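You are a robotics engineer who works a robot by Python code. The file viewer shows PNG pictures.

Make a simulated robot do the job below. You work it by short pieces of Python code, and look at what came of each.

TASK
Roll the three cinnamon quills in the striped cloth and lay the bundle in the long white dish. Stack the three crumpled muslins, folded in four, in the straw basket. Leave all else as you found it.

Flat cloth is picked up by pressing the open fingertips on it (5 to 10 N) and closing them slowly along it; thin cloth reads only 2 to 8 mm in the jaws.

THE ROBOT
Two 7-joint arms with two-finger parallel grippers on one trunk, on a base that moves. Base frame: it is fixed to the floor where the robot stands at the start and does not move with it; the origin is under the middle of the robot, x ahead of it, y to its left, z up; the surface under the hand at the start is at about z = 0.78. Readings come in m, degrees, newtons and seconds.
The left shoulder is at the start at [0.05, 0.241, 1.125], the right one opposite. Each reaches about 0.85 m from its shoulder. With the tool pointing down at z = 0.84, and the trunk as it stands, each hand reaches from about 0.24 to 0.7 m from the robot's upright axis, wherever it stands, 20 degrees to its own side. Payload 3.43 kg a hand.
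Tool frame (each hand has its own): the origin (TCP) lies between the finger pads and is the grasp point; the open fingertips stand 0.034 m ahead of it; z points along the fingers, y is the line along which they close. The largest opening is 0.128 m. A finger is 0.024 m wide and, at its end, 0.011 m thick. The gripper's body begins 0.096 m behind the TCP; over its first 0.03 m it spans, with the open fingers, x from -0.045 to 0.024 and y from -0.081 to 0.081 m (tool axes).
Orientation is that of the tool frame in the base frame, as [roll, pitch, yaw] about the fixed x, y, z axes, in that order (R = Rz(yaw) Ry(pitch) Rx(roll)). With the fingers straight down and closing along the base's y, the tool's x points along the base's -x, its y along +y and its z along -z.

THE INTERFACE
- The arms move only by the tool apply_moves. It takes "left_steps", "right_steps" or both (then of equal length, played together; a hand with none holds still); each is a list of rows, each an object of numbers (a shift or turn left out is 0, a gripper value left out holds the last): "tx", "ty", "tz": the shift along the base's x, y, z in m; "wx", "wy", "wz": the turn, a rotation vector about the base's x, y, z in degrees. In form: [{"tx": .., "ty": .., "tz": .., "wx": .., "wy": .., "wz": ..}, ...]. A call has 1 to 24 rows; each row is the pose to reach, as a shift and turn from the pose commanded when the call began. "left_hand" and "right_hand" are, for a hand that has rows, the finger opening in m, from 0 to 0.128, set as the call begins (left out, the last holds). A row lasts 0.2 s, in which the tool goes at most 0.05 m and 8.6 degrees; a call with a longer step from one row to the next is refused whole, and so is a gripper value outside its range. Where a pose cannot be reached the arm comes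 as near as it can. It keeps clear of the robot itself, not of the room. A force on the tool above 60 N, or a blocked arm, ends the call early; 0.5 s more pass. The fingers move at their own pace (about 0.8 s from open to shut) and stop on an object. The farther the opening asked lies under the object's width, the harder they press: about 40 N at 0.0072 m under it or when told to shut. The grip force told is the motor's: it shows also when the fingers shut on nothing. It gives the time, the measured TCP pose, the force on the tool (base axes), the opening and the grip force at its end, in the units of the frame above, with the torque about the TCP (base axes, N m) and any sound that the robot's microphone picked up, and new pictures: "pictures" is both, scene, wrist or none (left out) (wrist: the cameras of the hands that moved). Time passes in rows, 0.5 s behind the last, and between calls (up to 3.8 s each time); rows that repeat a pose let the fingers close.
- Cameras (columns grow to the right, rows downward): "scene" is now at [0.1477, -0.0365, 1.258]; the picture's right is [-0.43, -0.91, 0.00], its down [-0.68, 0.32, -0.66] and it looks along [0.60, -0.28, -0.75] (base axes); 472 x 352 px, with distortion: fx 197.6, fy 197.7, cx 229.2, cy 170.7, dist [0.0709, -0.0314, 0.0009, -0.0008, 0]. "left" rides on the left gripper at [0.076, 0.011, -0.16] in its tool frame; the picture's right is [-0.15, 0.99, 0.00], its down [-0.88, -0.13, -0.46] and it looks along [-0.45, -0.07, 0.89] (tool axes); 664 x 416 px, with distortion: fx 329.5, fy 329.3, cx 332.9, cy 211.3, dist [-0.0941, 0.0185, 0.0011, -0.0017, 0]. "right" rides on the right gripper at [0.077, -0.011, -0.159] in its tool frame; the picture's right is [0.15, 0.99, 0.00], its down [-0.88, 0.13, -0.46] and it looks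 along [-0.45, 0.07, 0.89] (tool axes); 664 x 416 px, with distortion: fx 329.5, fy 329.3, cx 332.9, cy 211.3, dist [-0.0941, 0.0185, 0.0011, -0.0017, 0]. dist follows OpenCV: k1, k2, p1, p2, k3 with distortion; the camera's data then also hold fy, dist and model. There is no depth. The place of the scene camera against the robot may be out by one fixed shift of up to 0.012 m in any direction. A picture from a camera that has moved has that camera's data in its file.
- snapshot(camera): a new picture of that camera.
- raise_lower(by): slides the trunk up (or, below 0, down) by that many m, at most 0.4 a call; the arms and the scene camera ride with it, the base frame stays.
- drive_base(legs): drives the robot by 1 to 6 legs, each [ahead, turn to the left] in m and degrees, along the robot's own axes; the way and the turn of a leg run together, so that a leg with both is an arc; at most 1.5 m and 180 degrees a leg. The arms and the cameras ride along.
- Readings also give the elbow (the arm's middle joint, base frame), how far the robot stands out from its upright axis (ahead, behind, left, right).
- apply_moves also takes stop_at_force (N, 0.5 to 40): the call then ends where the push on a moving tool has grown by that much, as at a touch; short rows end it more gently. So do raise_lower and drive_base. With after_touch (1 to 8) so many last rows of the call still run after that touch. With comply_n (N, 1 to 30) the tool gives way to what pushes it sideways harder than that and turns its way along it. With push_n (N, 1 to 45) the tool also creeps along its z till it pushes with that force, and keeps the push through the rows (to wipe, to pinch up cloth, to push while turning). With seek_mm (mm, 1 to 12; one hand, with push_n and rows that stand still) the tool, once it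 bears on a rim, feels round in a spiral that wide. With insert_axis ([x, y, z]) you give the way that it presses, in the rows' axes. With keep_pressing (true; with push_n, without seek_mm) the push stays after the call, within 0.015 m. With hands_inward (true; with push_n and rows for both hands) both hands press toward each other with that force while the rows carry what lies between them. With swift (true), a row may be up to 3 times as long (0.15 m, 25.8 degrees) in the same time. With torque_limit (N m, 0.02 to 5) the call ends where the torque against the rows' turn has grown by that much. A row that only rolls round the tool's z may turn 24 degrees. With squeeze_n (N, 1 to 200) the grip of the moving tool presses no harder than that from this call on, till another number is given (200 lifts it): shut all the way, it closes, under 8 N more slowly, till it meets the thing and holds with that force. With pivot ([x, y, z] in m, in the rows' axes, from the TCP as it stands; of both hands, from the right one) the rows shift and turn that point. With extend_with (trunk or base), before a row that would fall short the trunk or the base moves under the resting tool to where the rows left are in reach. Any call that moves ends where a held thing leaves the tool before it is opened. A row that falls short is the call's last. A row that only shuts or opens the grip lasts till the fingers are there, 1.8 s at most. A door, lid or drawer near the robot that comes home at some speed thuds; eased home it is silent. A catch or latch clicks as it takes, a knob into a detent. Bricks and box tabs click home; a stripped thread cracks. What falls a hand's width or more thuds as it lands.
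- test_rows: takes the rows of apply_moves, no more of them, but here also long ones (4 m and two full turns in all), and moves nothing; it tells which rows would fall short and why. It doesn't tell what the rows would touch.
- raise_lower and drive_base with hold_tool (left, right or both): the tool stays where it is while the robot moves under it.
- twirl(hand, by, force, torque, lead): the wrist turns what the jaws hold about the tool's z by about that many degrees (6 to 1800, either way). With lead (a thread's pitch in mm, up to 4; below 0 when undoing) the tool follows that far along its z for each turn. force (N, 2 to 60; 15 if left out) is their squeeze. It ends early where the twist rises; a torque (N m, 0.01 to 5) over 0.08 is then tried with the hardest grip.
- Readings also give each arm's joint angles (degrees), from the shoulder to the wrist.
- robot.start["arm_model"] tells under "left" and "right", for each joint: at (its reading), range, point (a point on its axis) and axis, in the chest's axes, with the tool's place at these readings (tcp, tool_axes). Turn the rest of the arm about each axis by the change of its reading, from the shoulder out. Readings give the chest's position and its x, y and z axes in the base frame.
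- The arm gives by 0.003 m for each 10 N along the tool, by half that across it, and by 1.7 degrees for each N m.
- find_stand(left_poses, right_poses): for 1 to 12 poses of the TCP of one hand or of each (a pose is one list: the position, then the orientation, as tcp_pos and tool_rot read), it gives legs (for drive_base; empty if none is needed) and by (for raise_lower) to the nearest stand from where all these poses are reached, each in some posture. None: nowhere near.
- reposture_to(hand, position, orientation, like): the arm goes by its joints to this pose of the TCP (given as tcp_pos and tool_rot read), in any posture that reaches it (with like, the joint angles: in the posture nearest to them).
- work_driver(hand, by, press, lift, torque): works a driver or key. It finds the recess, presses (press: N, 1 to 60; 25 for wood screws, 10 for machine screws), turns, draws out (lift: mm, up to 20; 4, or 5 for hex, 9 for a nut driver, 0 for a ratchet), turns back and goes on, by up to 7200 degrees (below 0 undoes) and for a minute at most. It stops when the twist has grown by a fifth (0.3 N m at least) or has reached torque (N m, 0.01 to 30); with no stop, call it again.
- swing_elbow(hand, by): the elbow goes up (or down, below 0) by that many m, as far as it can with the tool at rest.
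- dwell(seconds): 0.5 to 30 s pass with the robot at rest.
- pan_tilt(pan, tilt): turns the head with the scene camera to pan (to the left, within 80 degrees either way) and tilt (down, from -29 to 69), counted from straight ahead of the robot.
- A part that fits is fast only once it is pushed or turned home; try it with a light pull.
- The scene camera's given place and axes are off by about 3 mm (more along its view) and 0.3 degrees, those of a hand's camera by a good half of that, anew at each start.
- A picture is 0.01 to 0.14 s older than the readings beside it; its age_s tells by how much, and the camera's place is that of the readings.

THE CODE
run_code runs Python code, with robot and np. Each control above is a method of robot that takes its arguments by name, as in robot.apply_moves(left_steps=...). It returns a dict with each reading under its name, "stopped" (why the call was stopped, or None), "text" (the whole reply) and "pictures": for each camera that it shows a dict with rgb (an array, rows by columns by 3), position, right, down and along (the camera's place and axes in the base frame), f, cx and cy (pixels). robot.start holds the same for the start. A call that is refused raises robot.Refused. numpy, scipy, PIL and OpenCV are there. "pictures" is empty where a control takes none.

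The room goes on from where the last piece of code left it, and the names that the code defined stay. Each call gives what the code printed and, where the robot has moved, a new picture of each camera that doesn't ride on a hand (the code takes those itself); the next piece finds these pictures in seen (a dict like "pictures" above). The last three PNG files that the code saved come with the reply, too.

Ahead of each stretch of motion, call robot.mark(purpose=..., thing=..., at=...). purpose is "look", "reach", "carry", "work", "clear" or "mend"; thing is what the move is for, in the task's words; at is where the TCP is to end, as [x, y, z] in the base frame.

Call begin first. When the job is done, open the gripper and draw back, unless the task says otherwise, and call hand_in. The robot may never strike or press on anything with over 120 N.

Request:
begin()

```text
The code runs in /workdir/runs/start0.
time: 0.0
left_tcp_pos: [0.5008, -0.0157, 0.971]
left_tool_rot: [-179.9, -0.1, -179.8]
left_wrist_force: [0.0, 0.0, 0.0]
left_ft_torque: [0.0, 0.0, 0.0]
left_finger_gap: 0.1279
left_grip_force: 0.1
left_joint angles: [97.6, 4.5, -85.8, 68.9, 95.6, -97.2, 65.3]
left_elbow: [0.358, 0.246, 1.167]
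right_tcp_pos: [0.3639, -0.4827, 1.0047]
right_tool_rot: [-180.0, 0.0, 180.0]
right_wrist_force: [0.0, 0.0, 0.0]
right_ft_torque: [0.0, 0.0, 0.0]
right_finger_gap: 0.1279
right_grip_force: 0.0
right_joint angles: [147.8, 84.9, -130.0, 102.6, 98.4, -106.2, 17.2]
right_elbow: [0.084, -0.549, 1.154]
trunk travel left (down, up): [-0.296, 0.105]
robot x, y, heading: [-0.0019, 0.0003, 0.2]
stands out: [0.55, 0.28, 0.31, 0.61]
chest position: [-0.0, 0.0001, 1.1247]
chest axes: [[1.0, 0.0, 0.0], [0.0, 1.0, 0.0], [0.0, 0.0, 1.0]]
head pan, tilt: [-25.2, 48.9]
at 0 s; pictures: scene
```

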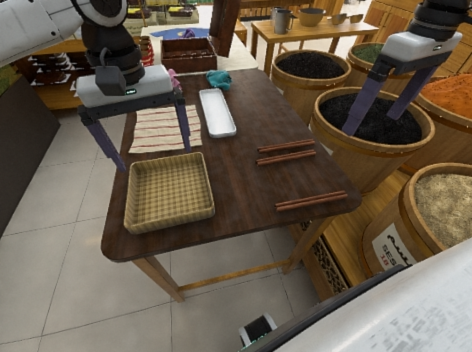

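```python
from PIL import Image
import cv2, json
print(robot.start.keys())
print(robot.start['arm_model'])
def save(p,name,s=2):
    im=Image.fromarray(p['rgb']); im=im.resize((im.width*s,im.height*s),Image.LANCZOS); im.save(name)
P={}
for c in ['scene','left','right']:
    r=robot.snapshot(c)
    P[c]=r['pictures'][c]
    print({k:v for k,v in P[c].items() if k!='rgb'})
    save(P[c],c+'.png',3 if c=='scene' else 2)
```

```text
dict_keys(['stopped', 'text', 'time', 'left_tcp_pos', 'left_tool_rot', 'left_wrist_force', 'left_ft_torque', 'left_finger_gap', 'left_grip_force', 'left_joint angles', 'left_elbow', 'right_tcp_pos', 'right_tool_rot', 'right_wrist_force', 'right_ft_torque', 'right_finger_gap', 'right_grip_force', 'right_joint angles', 'right_elbow', 'trunk travel left (down, up)', 'robot x, y, heading', 'stands out', 'chest position', 'chest axes', 'head pan, tilt', 'pictures', 'arm_model'])
{'left': {'at': [97.63, 4.53, -85.76, 68.92, 95.56, -97.2, 65.27], 'range': [[-66.0, 170.0], [-23.0, 147.0], [-147.0, 147.0], [2.0, 144.0], [-164.0, 164.0], [-115.0, 115.0], [-172.0, 172.0]], 'point': [[0.05, 0.1768, 0.0], [0.05, 0.2412, 0.0], [0.1419, 0.2485, 0.0123], [0.3577, 0.2458, 0.0427], [0.4159, 0.1681, 0.0566], [0.5014, -0.0153, 0.0823], [0.5012, -0.0154, 0.0273]], 'axis': [[0.0, -1.0, 0.0], [-0.1328, 0.0, 0.9911], [-0.988, -0.0791, -0.1324], [0.1382, -0.0738, -0.9877], [-0.4192, 0.8991, -0.1258], [-0.9065, -0.4222, 0.0027], [0.0023, 0.0016, 1.0]], 'slides': [False, False, False, False, False, False, False], 'tcp': [0.5008, -0.0157, -0.1537], 'tool_axes': [[-1.0, -0.0043, 0.0023], [-0.0043, 1.0, -0.0016], [-0.0023, -0.0016, -1.0]]}, 'right': {'at': [147.77, 84.91, -129.96, 102.57, 98.37, -106.24, 17.16], 'range': [[-66.0, 170.0], [-23.0, 147.0], [-147.0, 147.0], [2.0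, 144.0], [-164.0, 164.0], [-115.0, 115.0], [-172.0, 172.0]], 'point': [[0.05, -0.1767, 0.0], [0.05, -0.2411, 0.0], [0.0544, -0.3338, 0.007], [0.0837, -0.5486, 0.0293], [0.1768, -0.5405, 0.0589], [0.364, -0.4828, 0.116], [0.3639, -0.4828, 0.061]], 'axis': [[0.0, -1.0, 0.0], [0.8459, 0.0, -0.5334], [0.0473, -0.9961, 0.075], [-0.3072, 0.0569, 0.9499], [0.9174, 0.283, 0.2797], [0.295, -0.9555, -0.0006], [-0.0002, 0.0005, -1.0]], 'slides': [False, False, False, False, False, False, False], 'tcp': [0.3639, -0.4827, -0.12], 'tool_axes': [[-1.0, 0.0001, 0.0002], [0.0001, 1.0, 0.0005], [-0.0002, 0.0005, -1.0]]}}
Traceback (most recent call last):
  File "code1", line 10, in <module>
    r=robot.snapshot(c)
TypeError: Robot.__getattr__.<locals>.call() takes 0 positional arguments but 1 was given
at 0 s; pictures: none, as the robot has not moved
```

```python
P={}
for c in ['scene','left','right']:
    r=robot.snapshot(camera=c)
    P[c]=r['pictures'][c]
    print({k:v for k,v in P[c].items() if k!='rgb'})
    save(P[c],c+'.png',3 if c=='scene' else 2)
```

```text
{'position': array([ 0.1477, -0.0365,  1.258 ]), 'right': array([-0.4251, -0.9051,  0.    ]), 'down': array([-0.6818,  0.3202, -0.6578]), 'along': array([ 0.5954, -0.2796, -0.7532]), 'f': 197.6, 'cx': 229.2, 'cy': 170.7, 'fy': 197.7, 'dist': array([ 0.0709, -0.0314,  0.0009, -0.0008,  0.    ]), 'model': 'radial', 'age_s': 0.096}
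{'position': array([ 0.4259, -0.0043,  1.1312]), 'right': array([1.421e-01, 9.898e-01, 1.000e-04]), 'down': array([ 0.8821, -0.1267,  0.4537]), 'along': array([ 0.4491, -0.0644, -0.8911]), 'f': 329.5, 'cx': 332.9, 'cy': 211.3, 'fy': 329.3, 'dist': array([-0.0941,  0.0185,  0.0011, -0.0017,  0.    ]), 'model': 'radial', 'age_s': 0.118}
{'position': array([ 0.2874, -0.4935,  1.1632]), 'right': array([-0.1465,  0.9892,  0.0025]), 'down': array([0.8806, 0.1292, 0.4559]), 'along': array([ 0.4506,  0.0691, -0.89  ]), 'f': 329.5, 'cx': 332.9, 'cy': 211.3, 'fy': 329.3, 'dist': array([-0.0941,  0.0185,  0.0011, -0.0017,  0.    ]), 'model': 'radial', 'age_s': 0.11}
at 0 s; pictures: scene.png, left.png, right.png
```

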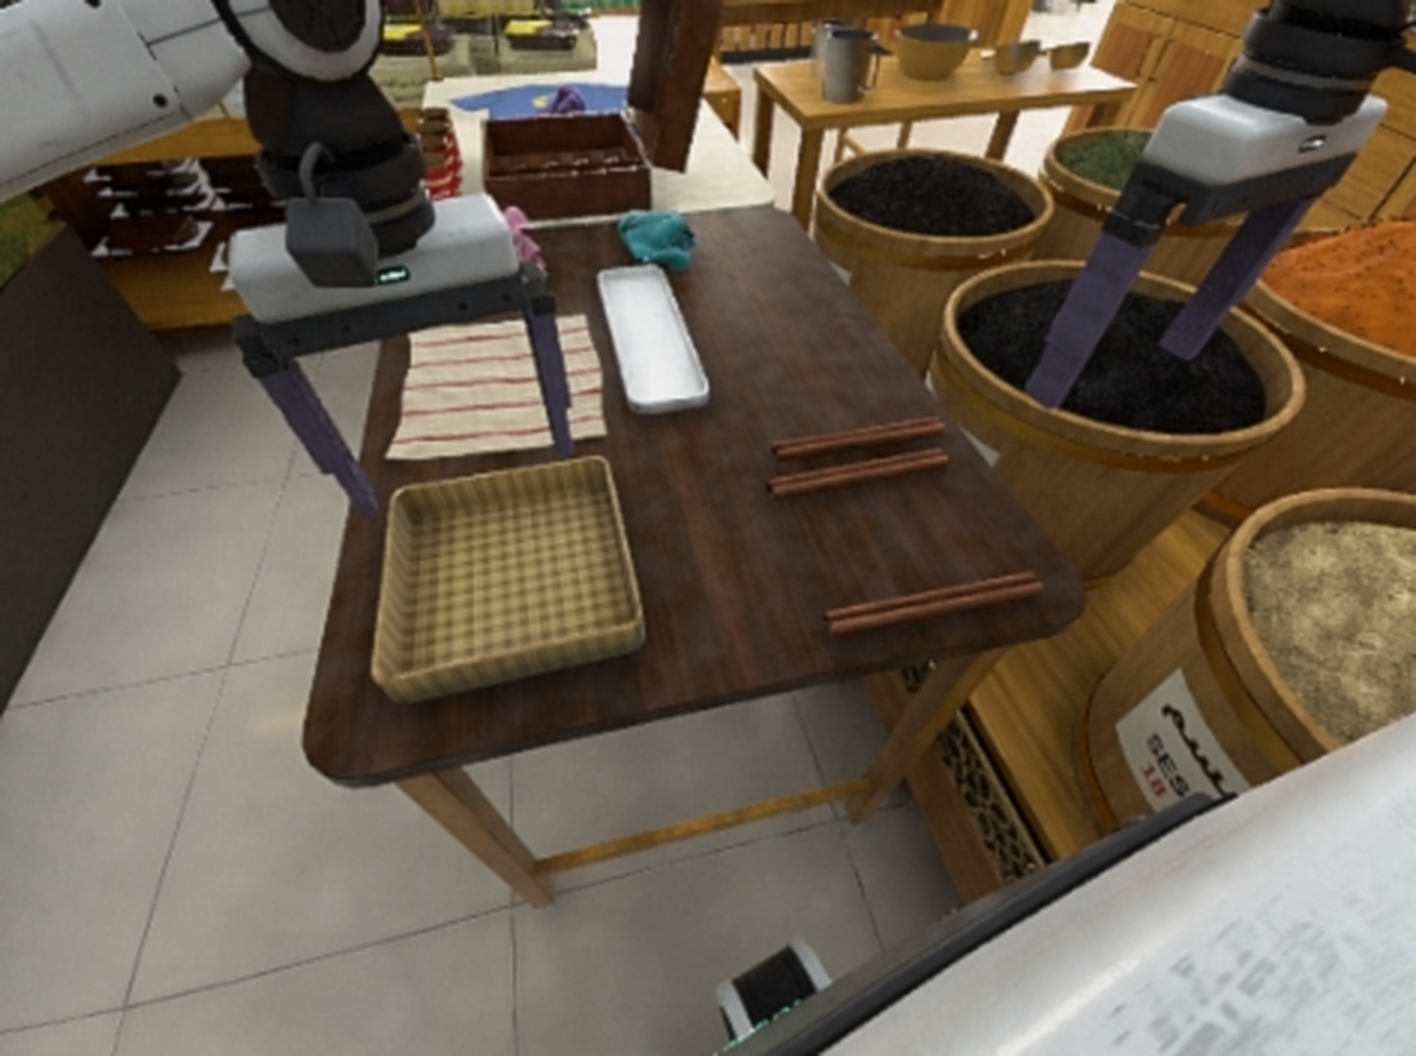

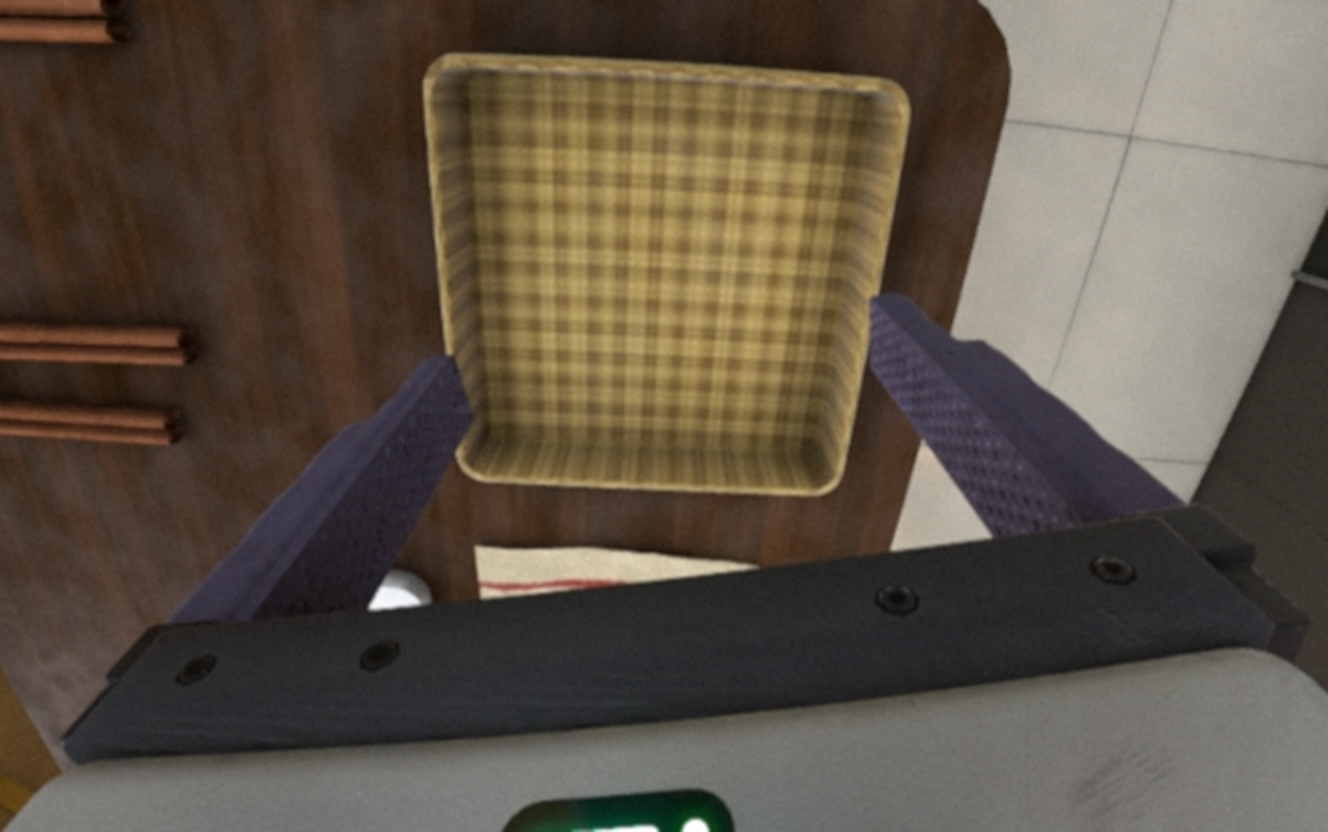

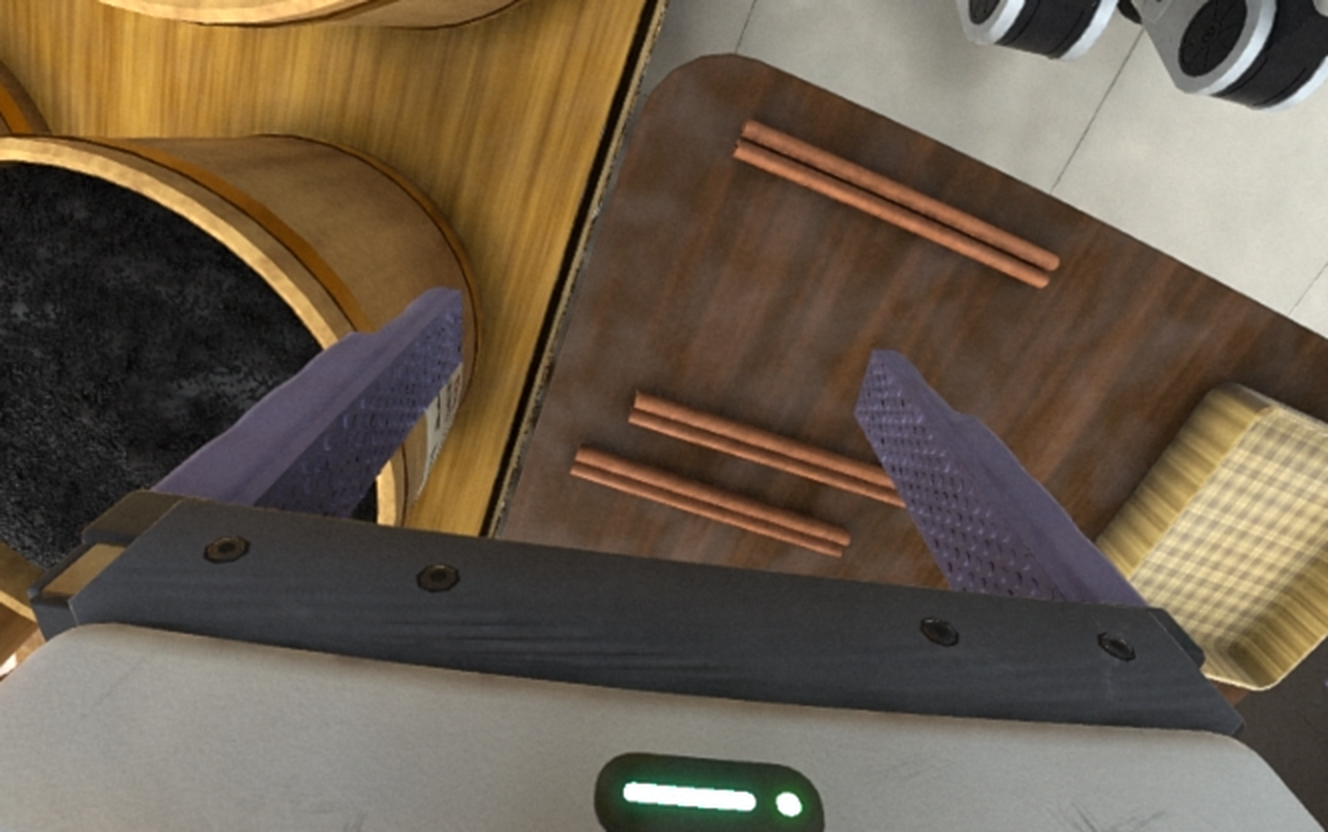

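```python
from PIL import ImageDraw
from scipy.spatial.transform import Rotation as Rot
def Kof(p): return np.array([[p['f'],0,p['cx']],[0,p.get('fy',p['f']),p['cy']],[0,0,1.]])
def Rof(p): return np.array([p['right'],p['down'],p['along']])
def ray(p,u,v):
    n=cv2.undistortPointsIter(np.array([[[u,v]]],float),Kof(p),np.array(p['dist'],float),None,None,(3,50,1e-9))[0,0]
    d=Rof(p).T@np.array([n[0],n[1],1.]); return d/np.linalg.norm(d)
def onz(p,u,v,z=0.78,s=1):
    d=ray(p,(u+.5)/s-.5,(v+.5)/s-.5); o=np.array(p['position']); return o+d*(z-o[2])/d[2]
def proj(p,X):
    X=np.asarray(X,float).reshape(-1,3); c=(X-np.array(p['position']))@Rof(p).T
    x=c[:,0]/c[:,2]; y=c[:,1]/c[:,2]; r2=x*x+y*y; k1,k2,p1,p2,k3=p['dist']
    g=1+k1*r2+k2*r2*r2
    xd=x*g+2*p1*x*y+p2*(r2+2*x*x); yd=y*g+p1*(r2+2*y*y)+2*p2*x*y
    uv=np.stack([p['f']*xd+p['cx'],p.get('fy',p['f'])*yd+p['cy']],1)
    bad=(c[:,2]<=0.01)|(r2>2.6); uv[bad]=-1e4
    return uv
def tri(obs):
    A=np.zeros((3,3));b=np.zeros(3)
    for p,u,v,s in obs:
        d=ray(p,(u+.5)/s-.5,(v+.5)/s-.5); M=np.eye(3)-np.outer(d,d); A+=M; b+=M@np.array(p['position'])
    X=np.linalg.solve(A,b)
    return X,[np.linalg.norm(np.cross(X-np.array(p['position']),ray(p,(u+.5)/s-.5,(v+.5)/s-.5))) for p,u,v,s in obs]
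def top(p,name,xr,yr,z=0.78,res=0.001,grid=0.05,pts=None):
    xs=np.arange(xr[1],xr[0],-res); ys=np.arange(yr[1],yr[0],-res)
    X,Y=np.meshgrid(xs,ys,indexing='ij')
    uv=proj(p,np.stack([X,Y,np.full_like(X,z)],-1)).reshape(len(xs),len(ys),2).astype(np.float32)
    im=cv2.remap(p['rgb'],uv[...,0],uv[...,1],cv2.INTER_CUBIC)
    if name is None: return im
    I=Image.fromarray(im); d=ImageDraw.Draw(I,'RGBA')
    for x in np.arange(np.ceil(xr[0]/grid)*grid,xr[1],grid):
        r=(xr[1]-x)/res; d.line([(0,r),(I.width,r)],fill=(0,255,255,60)); d.text((2,r),'%.2f'%x,fill=(255,255,0,255))
    for y in np.arange(np.ceil(yr[0]/grid)*grid,yr[1],grid):
        c=(yr[1]-y)/res; d.line([(c,0),(c,I.height)],fill=(0,255,255,60)); d.text((c+2,2),'%.2f'%y,fill=(255,255,0,255))
    if pts is not None:
        for q in pts:
            r=(xr[1]-q[0])/res; c=(yr[1]-q[1])/res; d.ellipse([c-3,r-3,c+3,r+3],outline=(255,0,255,255))
    I.save(name)
top(P['scene'],'a.png',(0.1,1.6),(-0.9,0.3),res=0.0013,grid=0.1)
top(P['left'],'b.png',(0.1,0.9),(-0.7,0.3))
top(P['right'],'c.png',(0.1,0.9),(-0.7,0.3))
print(tri([(P['scene'],826,622,3),(P['left'],120,20,2),(P['right'],1050,277,2)]))
print(tri([(P['scene'],775,449,3),(P['left'],178,428,2),(P['right'],846,547,2)]))
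```

```text
(array([ 0.34637192, -0.2581869 ,  0.79360189]), [np.float64(0.006330932692096267), np.float64(0.00549458953404887), np.float64(0.0020471652519621843)])
(array([ 0.55468143, -0.32775684,  0.79624714]), [np.float64(0.008801430348986772), np.float64(0.007063286486897097), np.float64(0.0035430372112513295)])
at 0 s; pictures: a.png, b.png, c.png
```

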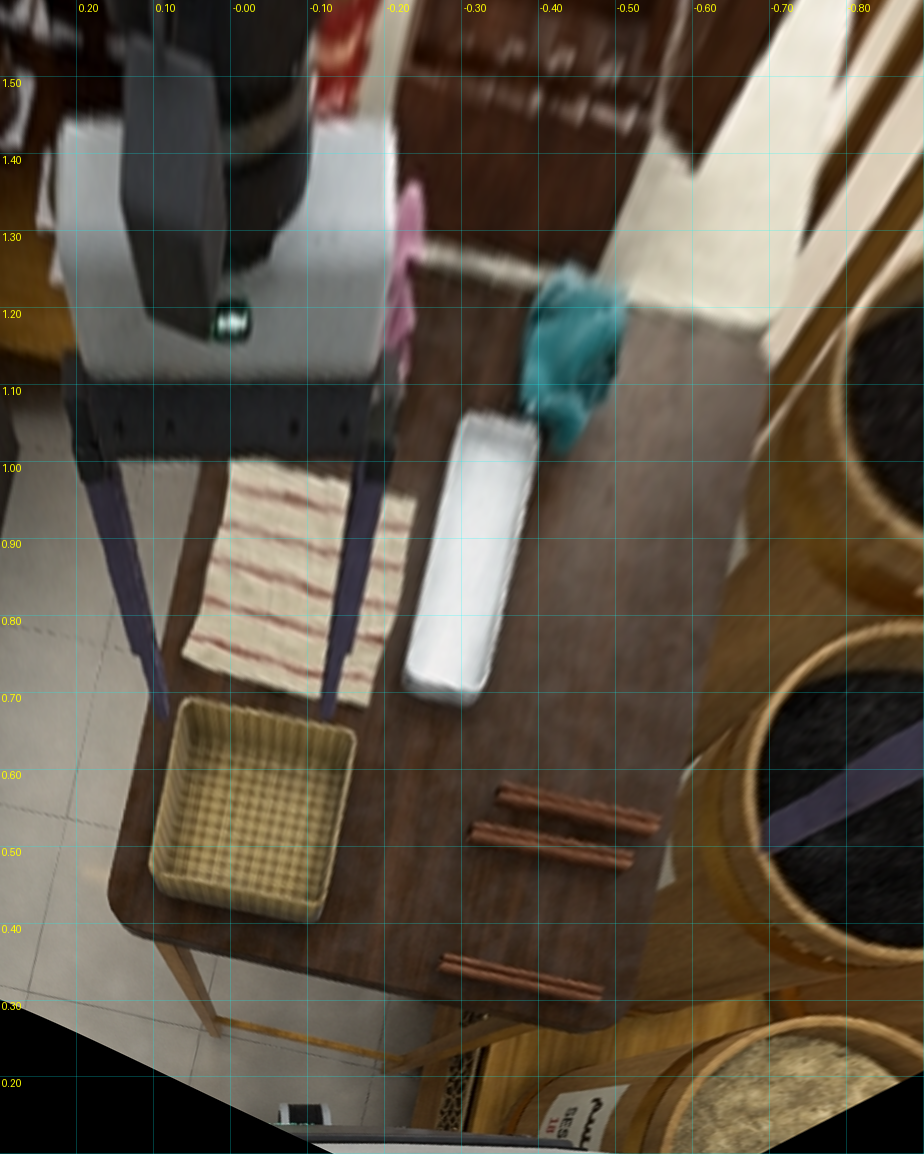

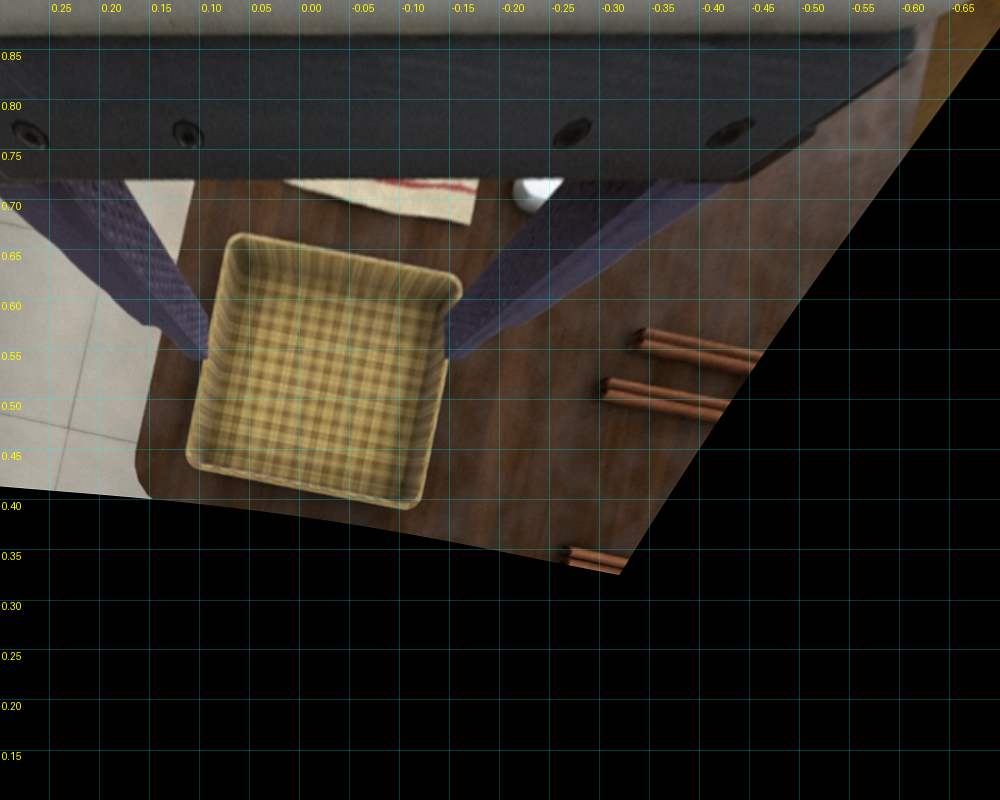

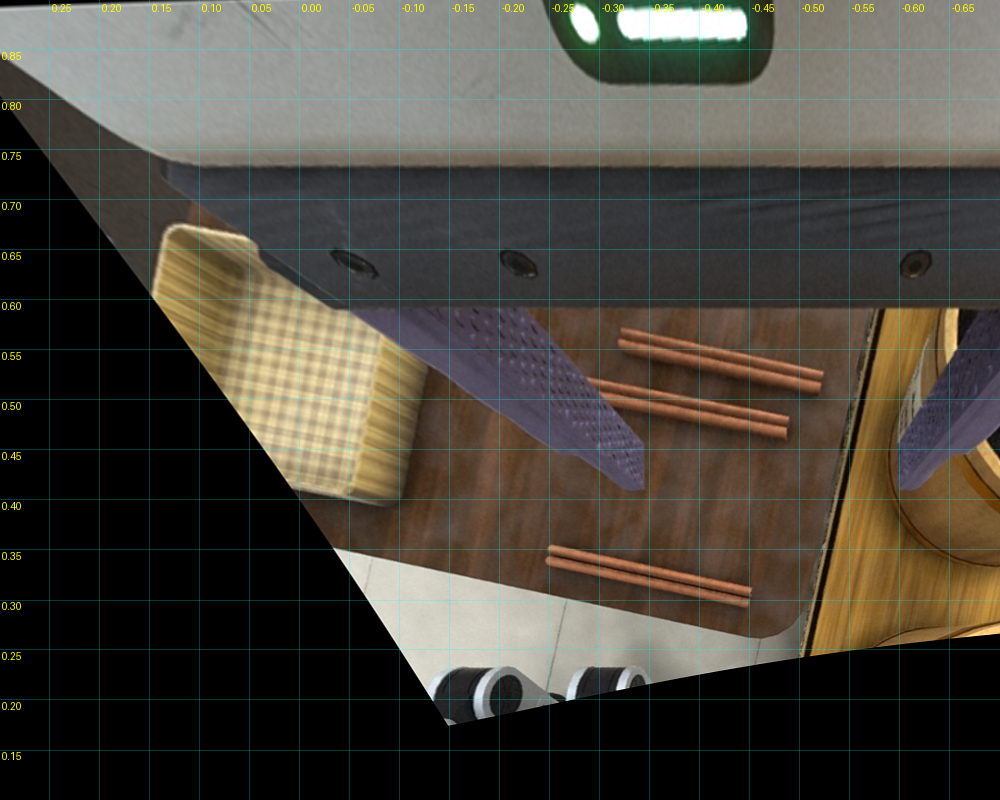

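```python
robot.mark(purpose='look',thing='aisle beside the table',at=[0.5,-0.016,0.971])
r=robot.pan_tilt(pan=35,tilt=50)
print(r['text'])
P['s1']=r['pictures']['scene']
save(P['s1'],'a.png',3)
top(P['s1'],'b.png',(-0.5,2.2),(-0.8,1.8),z=0,res=0.0025,grid=0.2)
```

```text
time: 1.7
left_tcp_pos: [0.5008, -0.0157, 0.971]
left_tool_rot: [-179.9, -0.1, -179.8]
left_wrist_force: [-0.1, 0.0, 0.0]
left_ft_torque: [0.02, -0.04, 0.0]
left_finger_gap: 0.1279
left_grip_force: 0.0
left_joint angles: [97.6, 4.5, -85.8, 68.9, 95.6, -97.2, 65.3]
left_elbow: [0.358, 0.246, 1.167]
right_tcp_pos: [0.3639, -0.4827, 1.0047]
right_tool_rot: [-180.0, 0.0, 180.0]
right_wrist_force: [-0.1, 0.1, 0.1]
right_ft_torque: [-0.02, -0.02, 0.0]
right_finger_gap: 0.1279
right_grip_force: 0.0
right_joint angles: [147.8, 84.9, -130.0, 102.6, 98.4, -106.2, 17.2]
right_elbow: [0.084, -0.549, 1.154]
trunk travel left (down, up): [-0.296, 0.105]
robot x, y, heading: [-0.0019, 0.0003, 0.2]
stands out: [0.55, 0.28, 0.31, 0.61]
chest position: [-0.0, 0.0001, 1.1247]
chest axes: [[1.0, 0.0, 0.0], [0.0, 1.0, 0.0], [0.0, 0.0, 1.0]]
head pan, tilt: [35.0, 50.0]
at 2 s; pictures: scene, a.png, b.png
```

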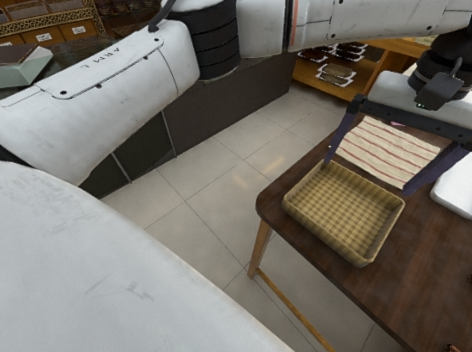

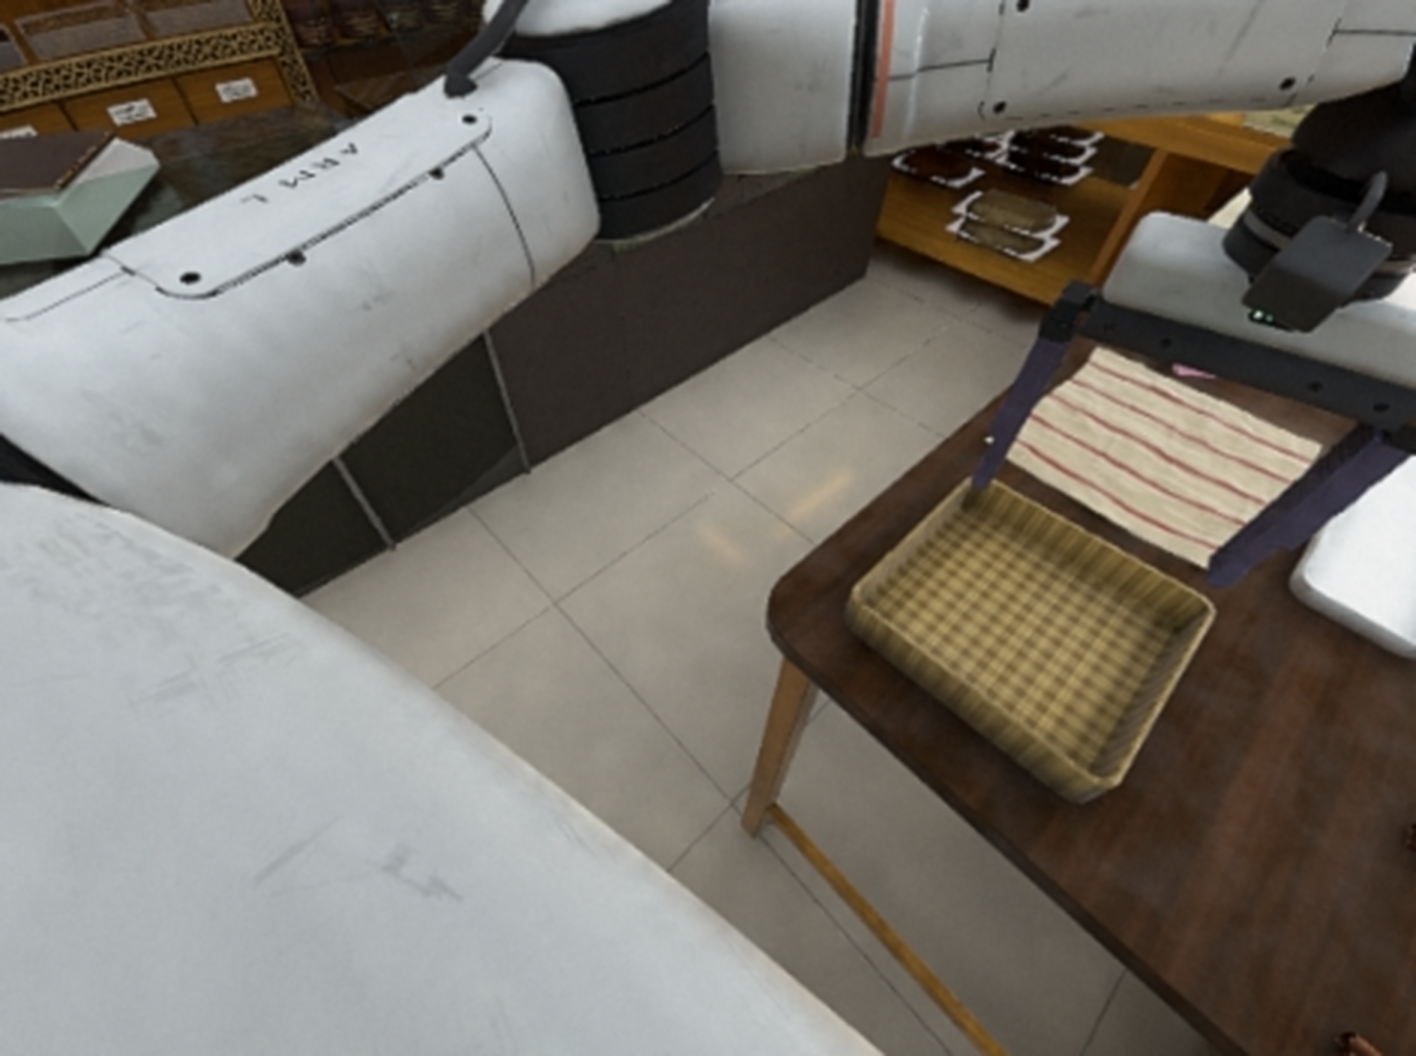

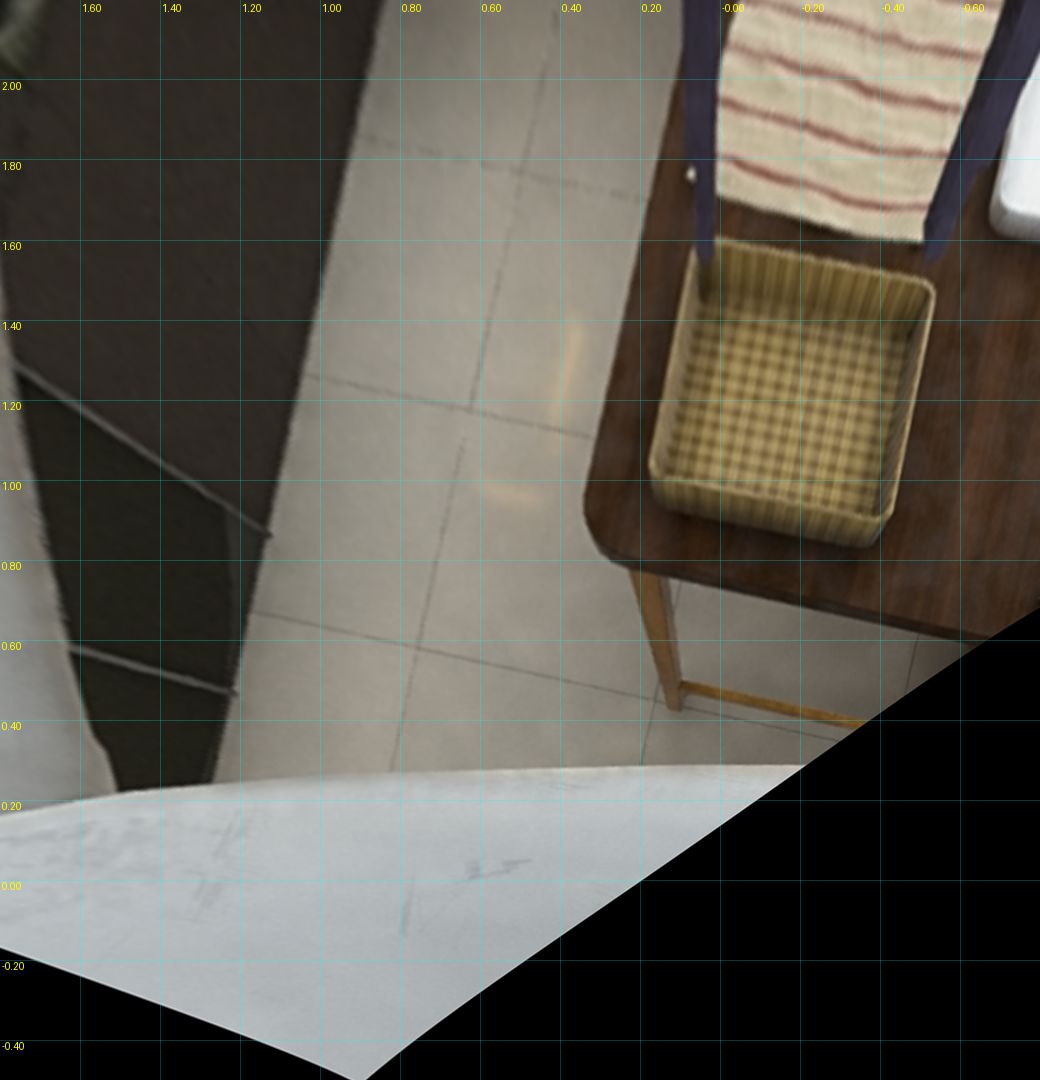

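```python
for q in [(1060,25),(1270,70)]:
    print(tri([(P['scene'],775,985,3),(P['right'],q[0],q[1],2)]))
print('leg foot',onz(P['scene'],545,905,0,3),onz(P['s1'],752,835,0,3),'right leg',onz(P['scene'],855,822,0,3))
print('leg top',tri([(P['scene'],420,780,3),(P['s1'],797,665,3)]))
for uv in [(300,595),(530,472),(868,275)]: print('counter',onz(P['s1'],*uv,0,3))
# quills
zq=0.787
for a,b in [((743,141),(1051,274)),((636,408),(897,485)),((578,461),(846,545))]:
    A=onz(P['right'],*a,zq,2);B=onz(P['right'],*b,zq,2);print(A,B,(A+B)/2,np.linalg.norm(A-B),np.degrees(np.arctan2(*(B-A)[[1,0]])))
top(P['right'],'a.png',(0.25,0.6),(-0.55,-0.2),z=zq,res=0.0004)
AM=robot.start['arm_model']
def fk(h,q):
    m=AM[h];R=np.eye(3);t=np.zeros(3);pts=[];axs=[]
    for i in range(7):
        a=np.array(m['axis'][i]);a=a/np.linalg.norm(a);p=np.array(m['point'][i])
        pts.append(R@p+t);axs.append(R@a)
        Ri=Rot.from_rotvec(a*np.radians(q[i]-m['at'][i])).as_matrix()
        t=R@(p-Ri@p)+t;R=R@Ri
    return R@np.array(m['tcp'])+t,R@np.array(m['tool_axes']).T,np.array(pts),np.array(axs)
from scipy.optimize import least_squares
def ik(h,pos,R,q0=None,tries=1):
    rg=np.array(AM[h]['range']);best=None
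    for k in range(tries):
        q=np.array(q0 if q0 is not None else AM[h]['at'],float) if k==0 else np.random.uniform(rg[:,0],rg[:,1])
        q=np.clip(q,rg[:,0]+3.1,rg[:,1]-3.1)
        def f(x):
            p,Rr,_,_=fk(h,x);return np.r_[(p-pos)*1000,Rot.from_matrix(Rr@R.T).as_rotvec()*200,(x-q)*0.003]
        s=least_squares(f,q,bounds=(rg[:,0]+3,rg[:,1]-3),max_nfev=60)
        e=np.linalg.norm(s.fun[:6])
        if best is None or e<best[1]: best=(s.x,e)
        if e<1: break
    return best
for h in ['left','right']:
    p,R,pts,ax=fk(h,AM[h]['at']);print(h,np.linalg.norm(pts[3]-pts[1]),np.linalg.norm(pts[5]-pts[3]),np.linalg.norm(p-pts[5]))
```

```text
(array([ 0.15812499, -0.13516298,  0.4779915 ]), [np.float64(0.004197899598263931), np.float64(0.0041978995982639294)])
(array([ 0.17533606, -0.10248089,  0.70536246]), [np.float64(0.023585775940763384), np.float64(0.023585775940763363)])
leg foot [0.42309812 0.11232078 0.        ] [0.4258695  0.10356462 0.        ] right leg [ 0.29874322 -0.45880855  0.        ]
leg top (array([0.43090129, 0.1148432 , 0.66531895]), [np.float64(0.0074422201051090615), np.float64(0.007442220105109052)])
counter [0.25163176 1.27610168 0.        ]
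counter [0.86591702 1.12213392 0.        ]
counter [2.46340062 0.77999822 0.        ]
[ 0.30401341 -0.44844509  0.787     ] [ 0.3453795  -0.25163777  0.787     ] [ 0.32469645 -0.35004143  0.787     ] 0.20110761564922447 78.13002848422174
[ 0.47000915 -0.48487262  0.787     ] [ 0.50194996 -0.30107107  0.787     ] [ 0.48597956 -0.39297184  0.787     ] 0.18655622238444053 80.14166086502598
[ 0.51422343 -0.51794794  0.787     ] [ 0.55635175 -0.32220407  0.787     ] [ 0.53528759 -0.420076    0.787     ] 0.20022601041797314 77.85397941912095
left 0.31068269987239394 0.3006510602010244 0.23600110169234378
right 0.3107256506952717 0.30069023928288724 0.23600004237287753
at 2 s; pictures: a.png
```

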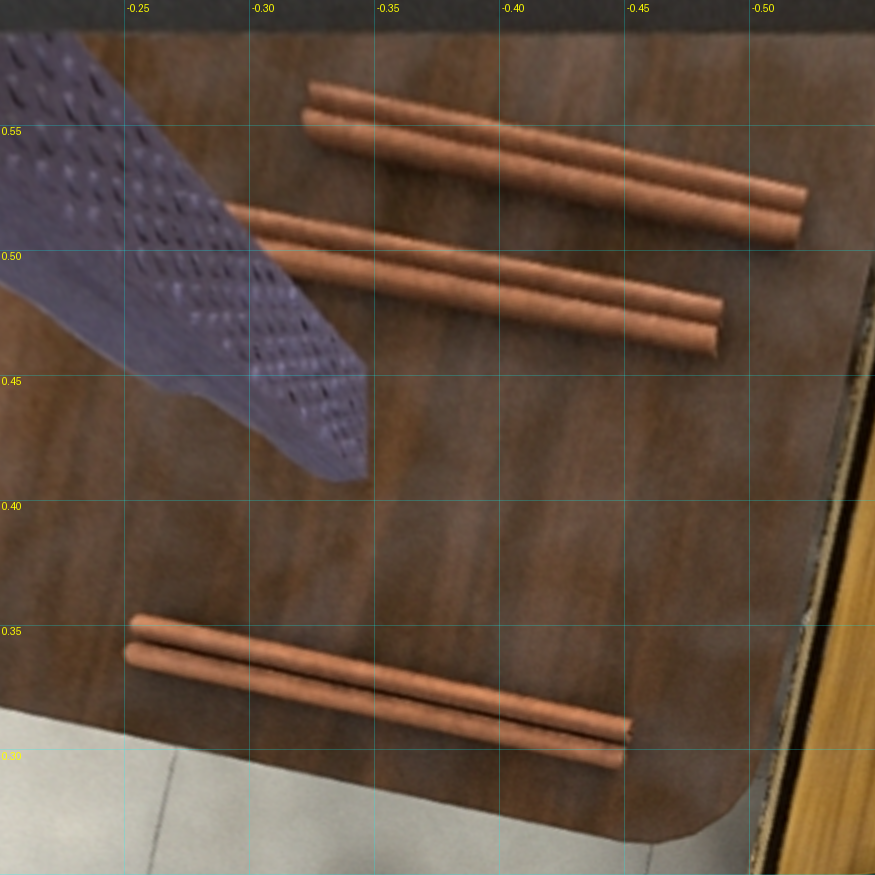

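```python
from scipy.spatial.transform import Slerp
TH=np.radians(-102.3); O=np.array([0.395,0.177,0.])
RW=Rot.from_euler('z',TH).as_matrix()
def W2B(p): return RW@np.asarray(p,float)+O
def B2W(p): return RW.T@(np.asarray(p,float)-O)
R0=np.diag([-1.,1,-1])
def ori(yaw=0,fa=0,fl=0):
    # yaw about z (work frame); then fingers lean ahead by fa and to the left by fl (deg)
    return Rot.from_rotvec(np.radians([fl,-fa,0])).as_matrix()@Rot.from_euler('z',yaw,degrees=True).as_matrix()@R0
S={'r':r}
def pose(h):
    r=S['r'];return B2W(r[h+'_tcp_pos']),RW.T@Rot.from_euler('xyz',r[h+'_tool_rot'],degrees=True).as_matrix()
def tip(h):
    p,R=pose(h);return p+0.034*R[:,2]
def camW(p):
    q=dict(p);q['position']=B2W(p['position'])
    for k in ['right','down','along']: q[k]=RW.T@np.array(p[k])
    return q
def rep(hs=('left','right')):
    r=S['r'];print('t',r['time'],'stopped:',r['stopped'])
    for h in hs:
        p,R=pose(h);print(h,'tcp',p.round(4),'tip',tip(h).round(4),'z',R[:,2].round(2),'y',R[:,1].round(2),'F',(RW.T@np.array(r[h+'_wrist_force'])).round(1),'gap',r[h+'_finger_gap'],'gf',r[h+'_grip_force'],'q',r[h+'_joint angles'])
    for l in r['text'].split('\n'):
        if not l.startswith(('left_','right_','time','trunk tr','robot x','stands out','chest','head pan')): print('  >',l)
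def path(starts,wps,step=0.04,ang=7.5,smooth=True,n=None):
    # wps: dict hand-> list of (tip pos, R), same length; gives dict hand-> list of (tcp pos,R)
    hs=list(wps);K=len(wps[hs[0]]);A={h:[(starts[h][0]+0.034*starts[h][1][:,2],starts[h][1])]+[(np.asarray(p,float),R) for p,R in wps[h]] for h in hs}
    c=[0]
    for k in range(K):
        c.append(c[-1]+max(1e-3,max(max(np.linalg.norm(A[h][k+1][0]-A[h][k][0])/step,np.degrees(Rot.from_matrix(A[h][k+1][1]@A[h][k][1].T).magnitude())/ang) for h in hs)))
    c=np.array(c);N=n or max(1,int(np.ceil(c[-1]+(1 if smooth and c[-1]>2 else 0))))
    if smooth and N>=4:
        w=np.ones(N);w[0]=0.55;w[-1]=0.45;ts=np.cumsum(w)/w.sum()*c[-1]
    else: ts=np.arange(1,N+1)/N*c[-1]
    ts=np.minimum(ts,c[-1]);out={}
    for h in hs:
        Ps=np.array([a[0] for a in A[h]]);sl=Slerp(c,Rot.from_matrix([a[1] for a in A[h]]))
        o=[]
        for t in ts:
            R=sl(t).as_matrix();p=np.array([np.interp(t,c,Ps[:,i]) for i in range(3)]);o.append((p-0.034*R[:,2],R))
        out[h]=o
    return out
def torows(st,ps):
    rows=[]
    for p,R in ps:
        d=RW@(p-st[0]);w=RW@np.degrees(Rot.from_matrix(R@st[1].T).as_rotvec())
        rows.append(dict(tx=float(d[0]),ty=float(d[1]),tz=float(d[2]),wx=float(w[0]),wy=float(w[1]),wz=float(w[2])))
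    return rows
PIC={}
def take(r):
    S['r']=r
    for c,p in (r.get('pictures') or {}).items(): PIC[c]=camW(p)
    return r
def mv(L=None,R=None,gl=None,gr=None,step=0.04,ang=7.5,hold=0,n=None,test=False,quiet=False,**kw):
    wps={h:w for h,w in (('left',L),('right',R)) if w is not None}
    st={h:pose(h) for h in wps};ps=path(st,wps,step,ang,n=n)
    for h in ps: ps[h]+= [ps[h][-1]]*hold
    N=len(next(iter(ps.values())))
    if test:
        t=robot.test_rows(**{h+'_steps':torows(st[h],ps[h][::-1][::int(np.ceil(N/24))][::-1]) for h in ps});print(N,'rows',t['text']);return t
    i=0
    while i<N:
        a={h+'_steps':torows(st[h],ps[h][i:i+24]) for h in ps}
        if i==0:
            if gl is not None:a['left_hand']=gl
            if gr is not None:a['right_hand']=gr
        r=take(robot.apply_moves(**a,**kw))
        if r['stopped']:break
        i+=24
        if i<N: st={h:ps[h][i-1] for h in ps}
    if not quiet: rep(list(wps))
    return r
def grip(gl=None,gr=None,n=4,quiet=False,**kw):
    a={};z=dict(tx=0.,ty=0.,tz=0.)
    if gl is not None:a['left_steps']=[z]*n;a['left_hand']=gl
    if gr is not None:a['right_steps']=[z]*n;a['right_hand']=gr
    r=take(robot.apply_moves(**a,**kw))
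    if not quiet: rep([h for h,g in(('left',gl),('right',gr)) if g is not None])
    return r
def mark(purpose,thing,at): robot.mark(purpose=purpose,thing=thing,at=[float(x) for x in W2B(np.array(at)+[0,0,0.034])])
def snap(c):
    PIC[c]=camW(robot.snapshot(camera=c)['pictures'][c]);return PIC[c]
def show(c,name=None,s=None):
    p=snap(c);save(p,name or c+'.png',s or (3 if c=='scene' else 2));return p
Q1=B2W([0.3247,-0.350,0.78]);Q2=B2W([0.4873,-0.386,0.78]);Q3=B2W([0.5353,-0.420,0.78]);print(Q1,Q2,Q3)
Rq=ori(78.1+102.3)
mv(R=[(Q1+[0,0,0.05],Rq)],test=True)
mark('reach','cinnamon quill',Q1)
mv(R=[(Q1+[0,0,0.05],Rq)],gr=0.05)
p=show('right');top(p,'a.png',(0.35,0.75),(-0.1,0.35),z=0.787,res=0.0005,pts=[Q1,Q2,Q3])
```

```text
[0.52987905 0.04358071 0.78      ] [0.53041395 0.21011741 0.78      ] [0.55340804 0.26425863 0.78      ]
12 rows every row is in reach
t 4.6 stopped: None
right tcp [0.5293 0.0435 0.8643] tip [0.5294 0.0435 0.8303] z [ 0.  0. -1.] y [ 0.01 -1.   -0.  ] F [ 1.3 -0.3 -0.9] gap 0.0499 gf 0.0 q [117.8, 83.3, -124.6, 129.7, 87.8, -82.8, -32.6]
  > right joints allow a turn about the tool's z of: [200.0, -130.0]
at 5 s; pictures: scene, right.png, a.png
```

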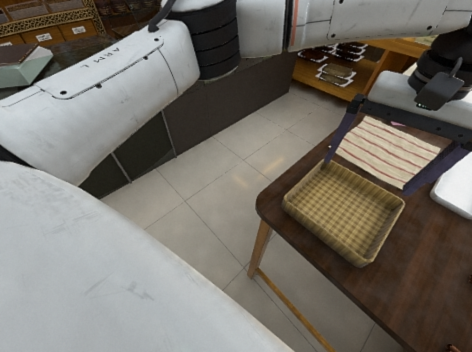

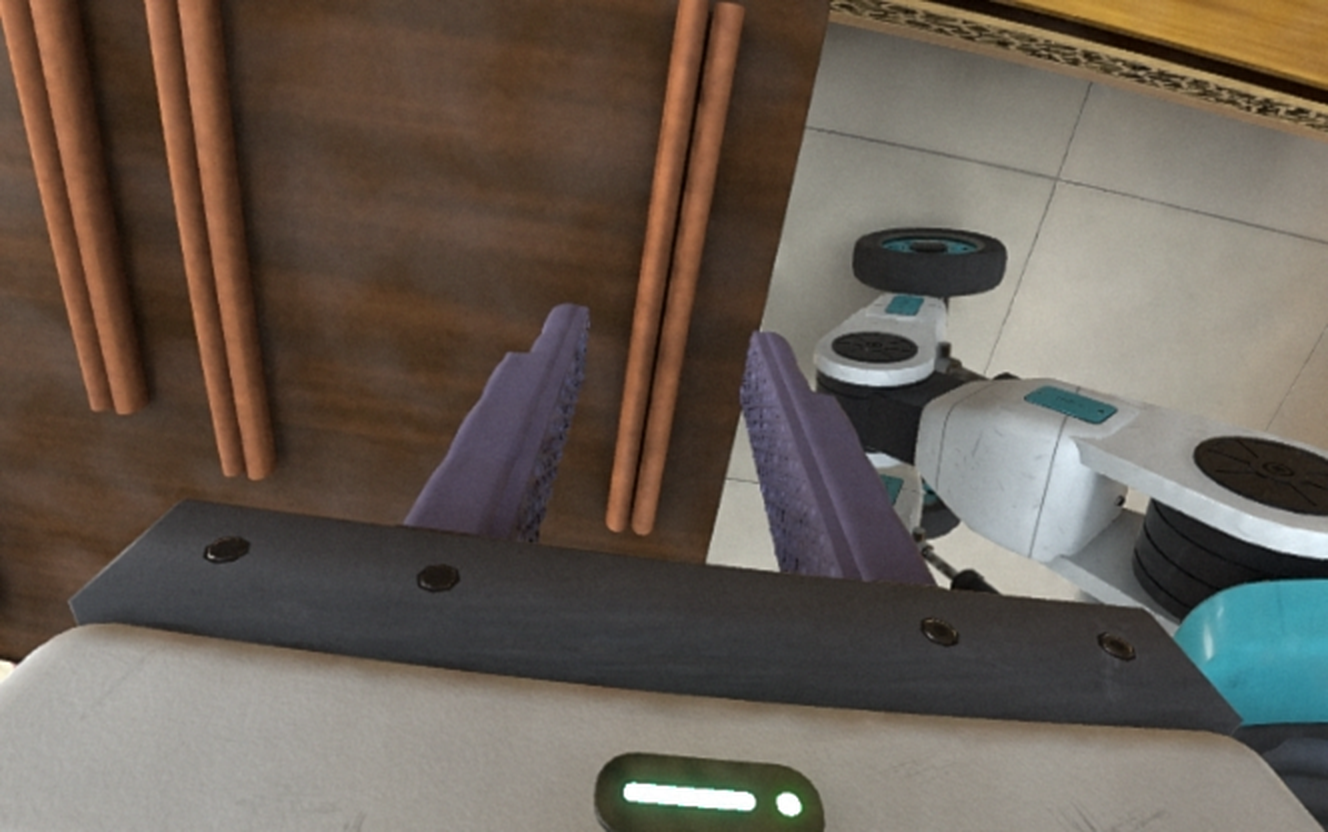

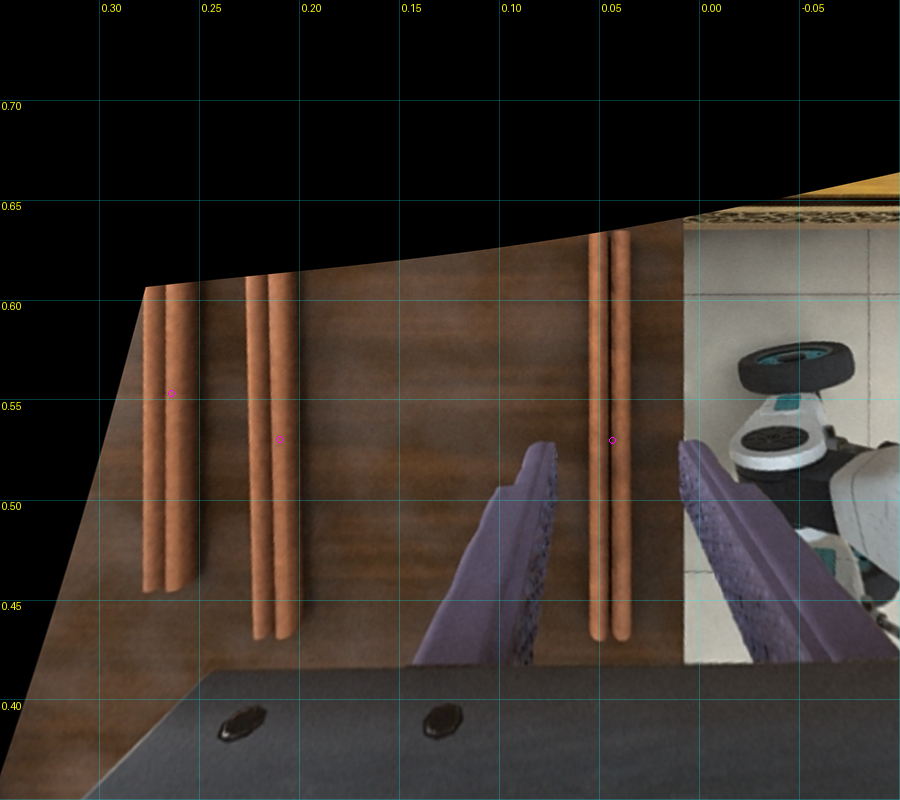

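```python
Q1=np.array([0.531,0.045,0.78])
mv(R=[(Q1+[0,0,0.012],Rq)],quiet=True)
mv(R=[(Q1+[0,0,-0.006],Rq)],step=0.004,stop_at_force=5)
```

```text
t 6.9 stopped: stopped in row 6 (right hand): the force on the tool changed by as much as was asked; the commanded pose now lies on the row's line, as far along as the tool got
right tcp [0.5311 0.0452 0.8141] tip [0.5311 0.0452 0.7801] z [ 0.  0. -1.] y [ 0. -1. -0.] F [ 0.5  0.8 -0.2] gap 0.0499 gf 0.0 q [110.2, 81.4, -127.7, 127.5, 81.3, -74.3, -31.4]
  > right joints allow a turn about the tool's z of: [200.0, -140.0]
  > stopped in row 6 (right hand): the force on the tool changed by as much as was asked; the commanded pose now lies on the row's line, as far along as the tool got
at 7 s; pictures: scene
```

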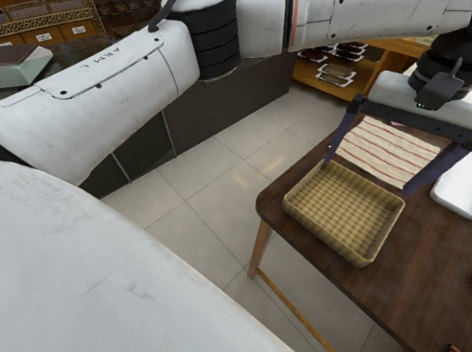

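```python
grip(gr=0.0,n=1,squeeze_n=12)
mark('carry','cinnamon quill',Q1+[0,0,0.17])
mv(R=[(Q1+[0,0,0.17],Rq)])
p=show('right')
```

```text
t 9.4 stopped: None
right tcp [0.5312 0.0451 0.8141] tip [0.5312 0.0452 0.7801] z [ 0.  0. -1.] y [ 0. -1. -0.] F [ 0.5  0.9 -0.4] gap 0.0208 gf 11.2 q [110.2, 81.4, -127.7, 127.5, 81.3, -74.3, -31.4]
  > right joints allow a turn about the tool's z of: [200.0, -140.0]
t 11.0 stopped: None
right tcp [0.5313 0.0448 0.9848] tip [0.5312 0.045  0.9508] z [-0.    0.01 -1.  ] y [ 0.01 -1.   -0.01] F [ 0.3  1.  -2.4] gap 0.0208 gf 11.1 q [125.2, 81.9, -107.0, 126.4, 104.4, -101.4, -33.1]
  > right joints allow a turn about the tool's z of: [200.0, -140.0]
at 11 s; pictures: scene, right.png
```

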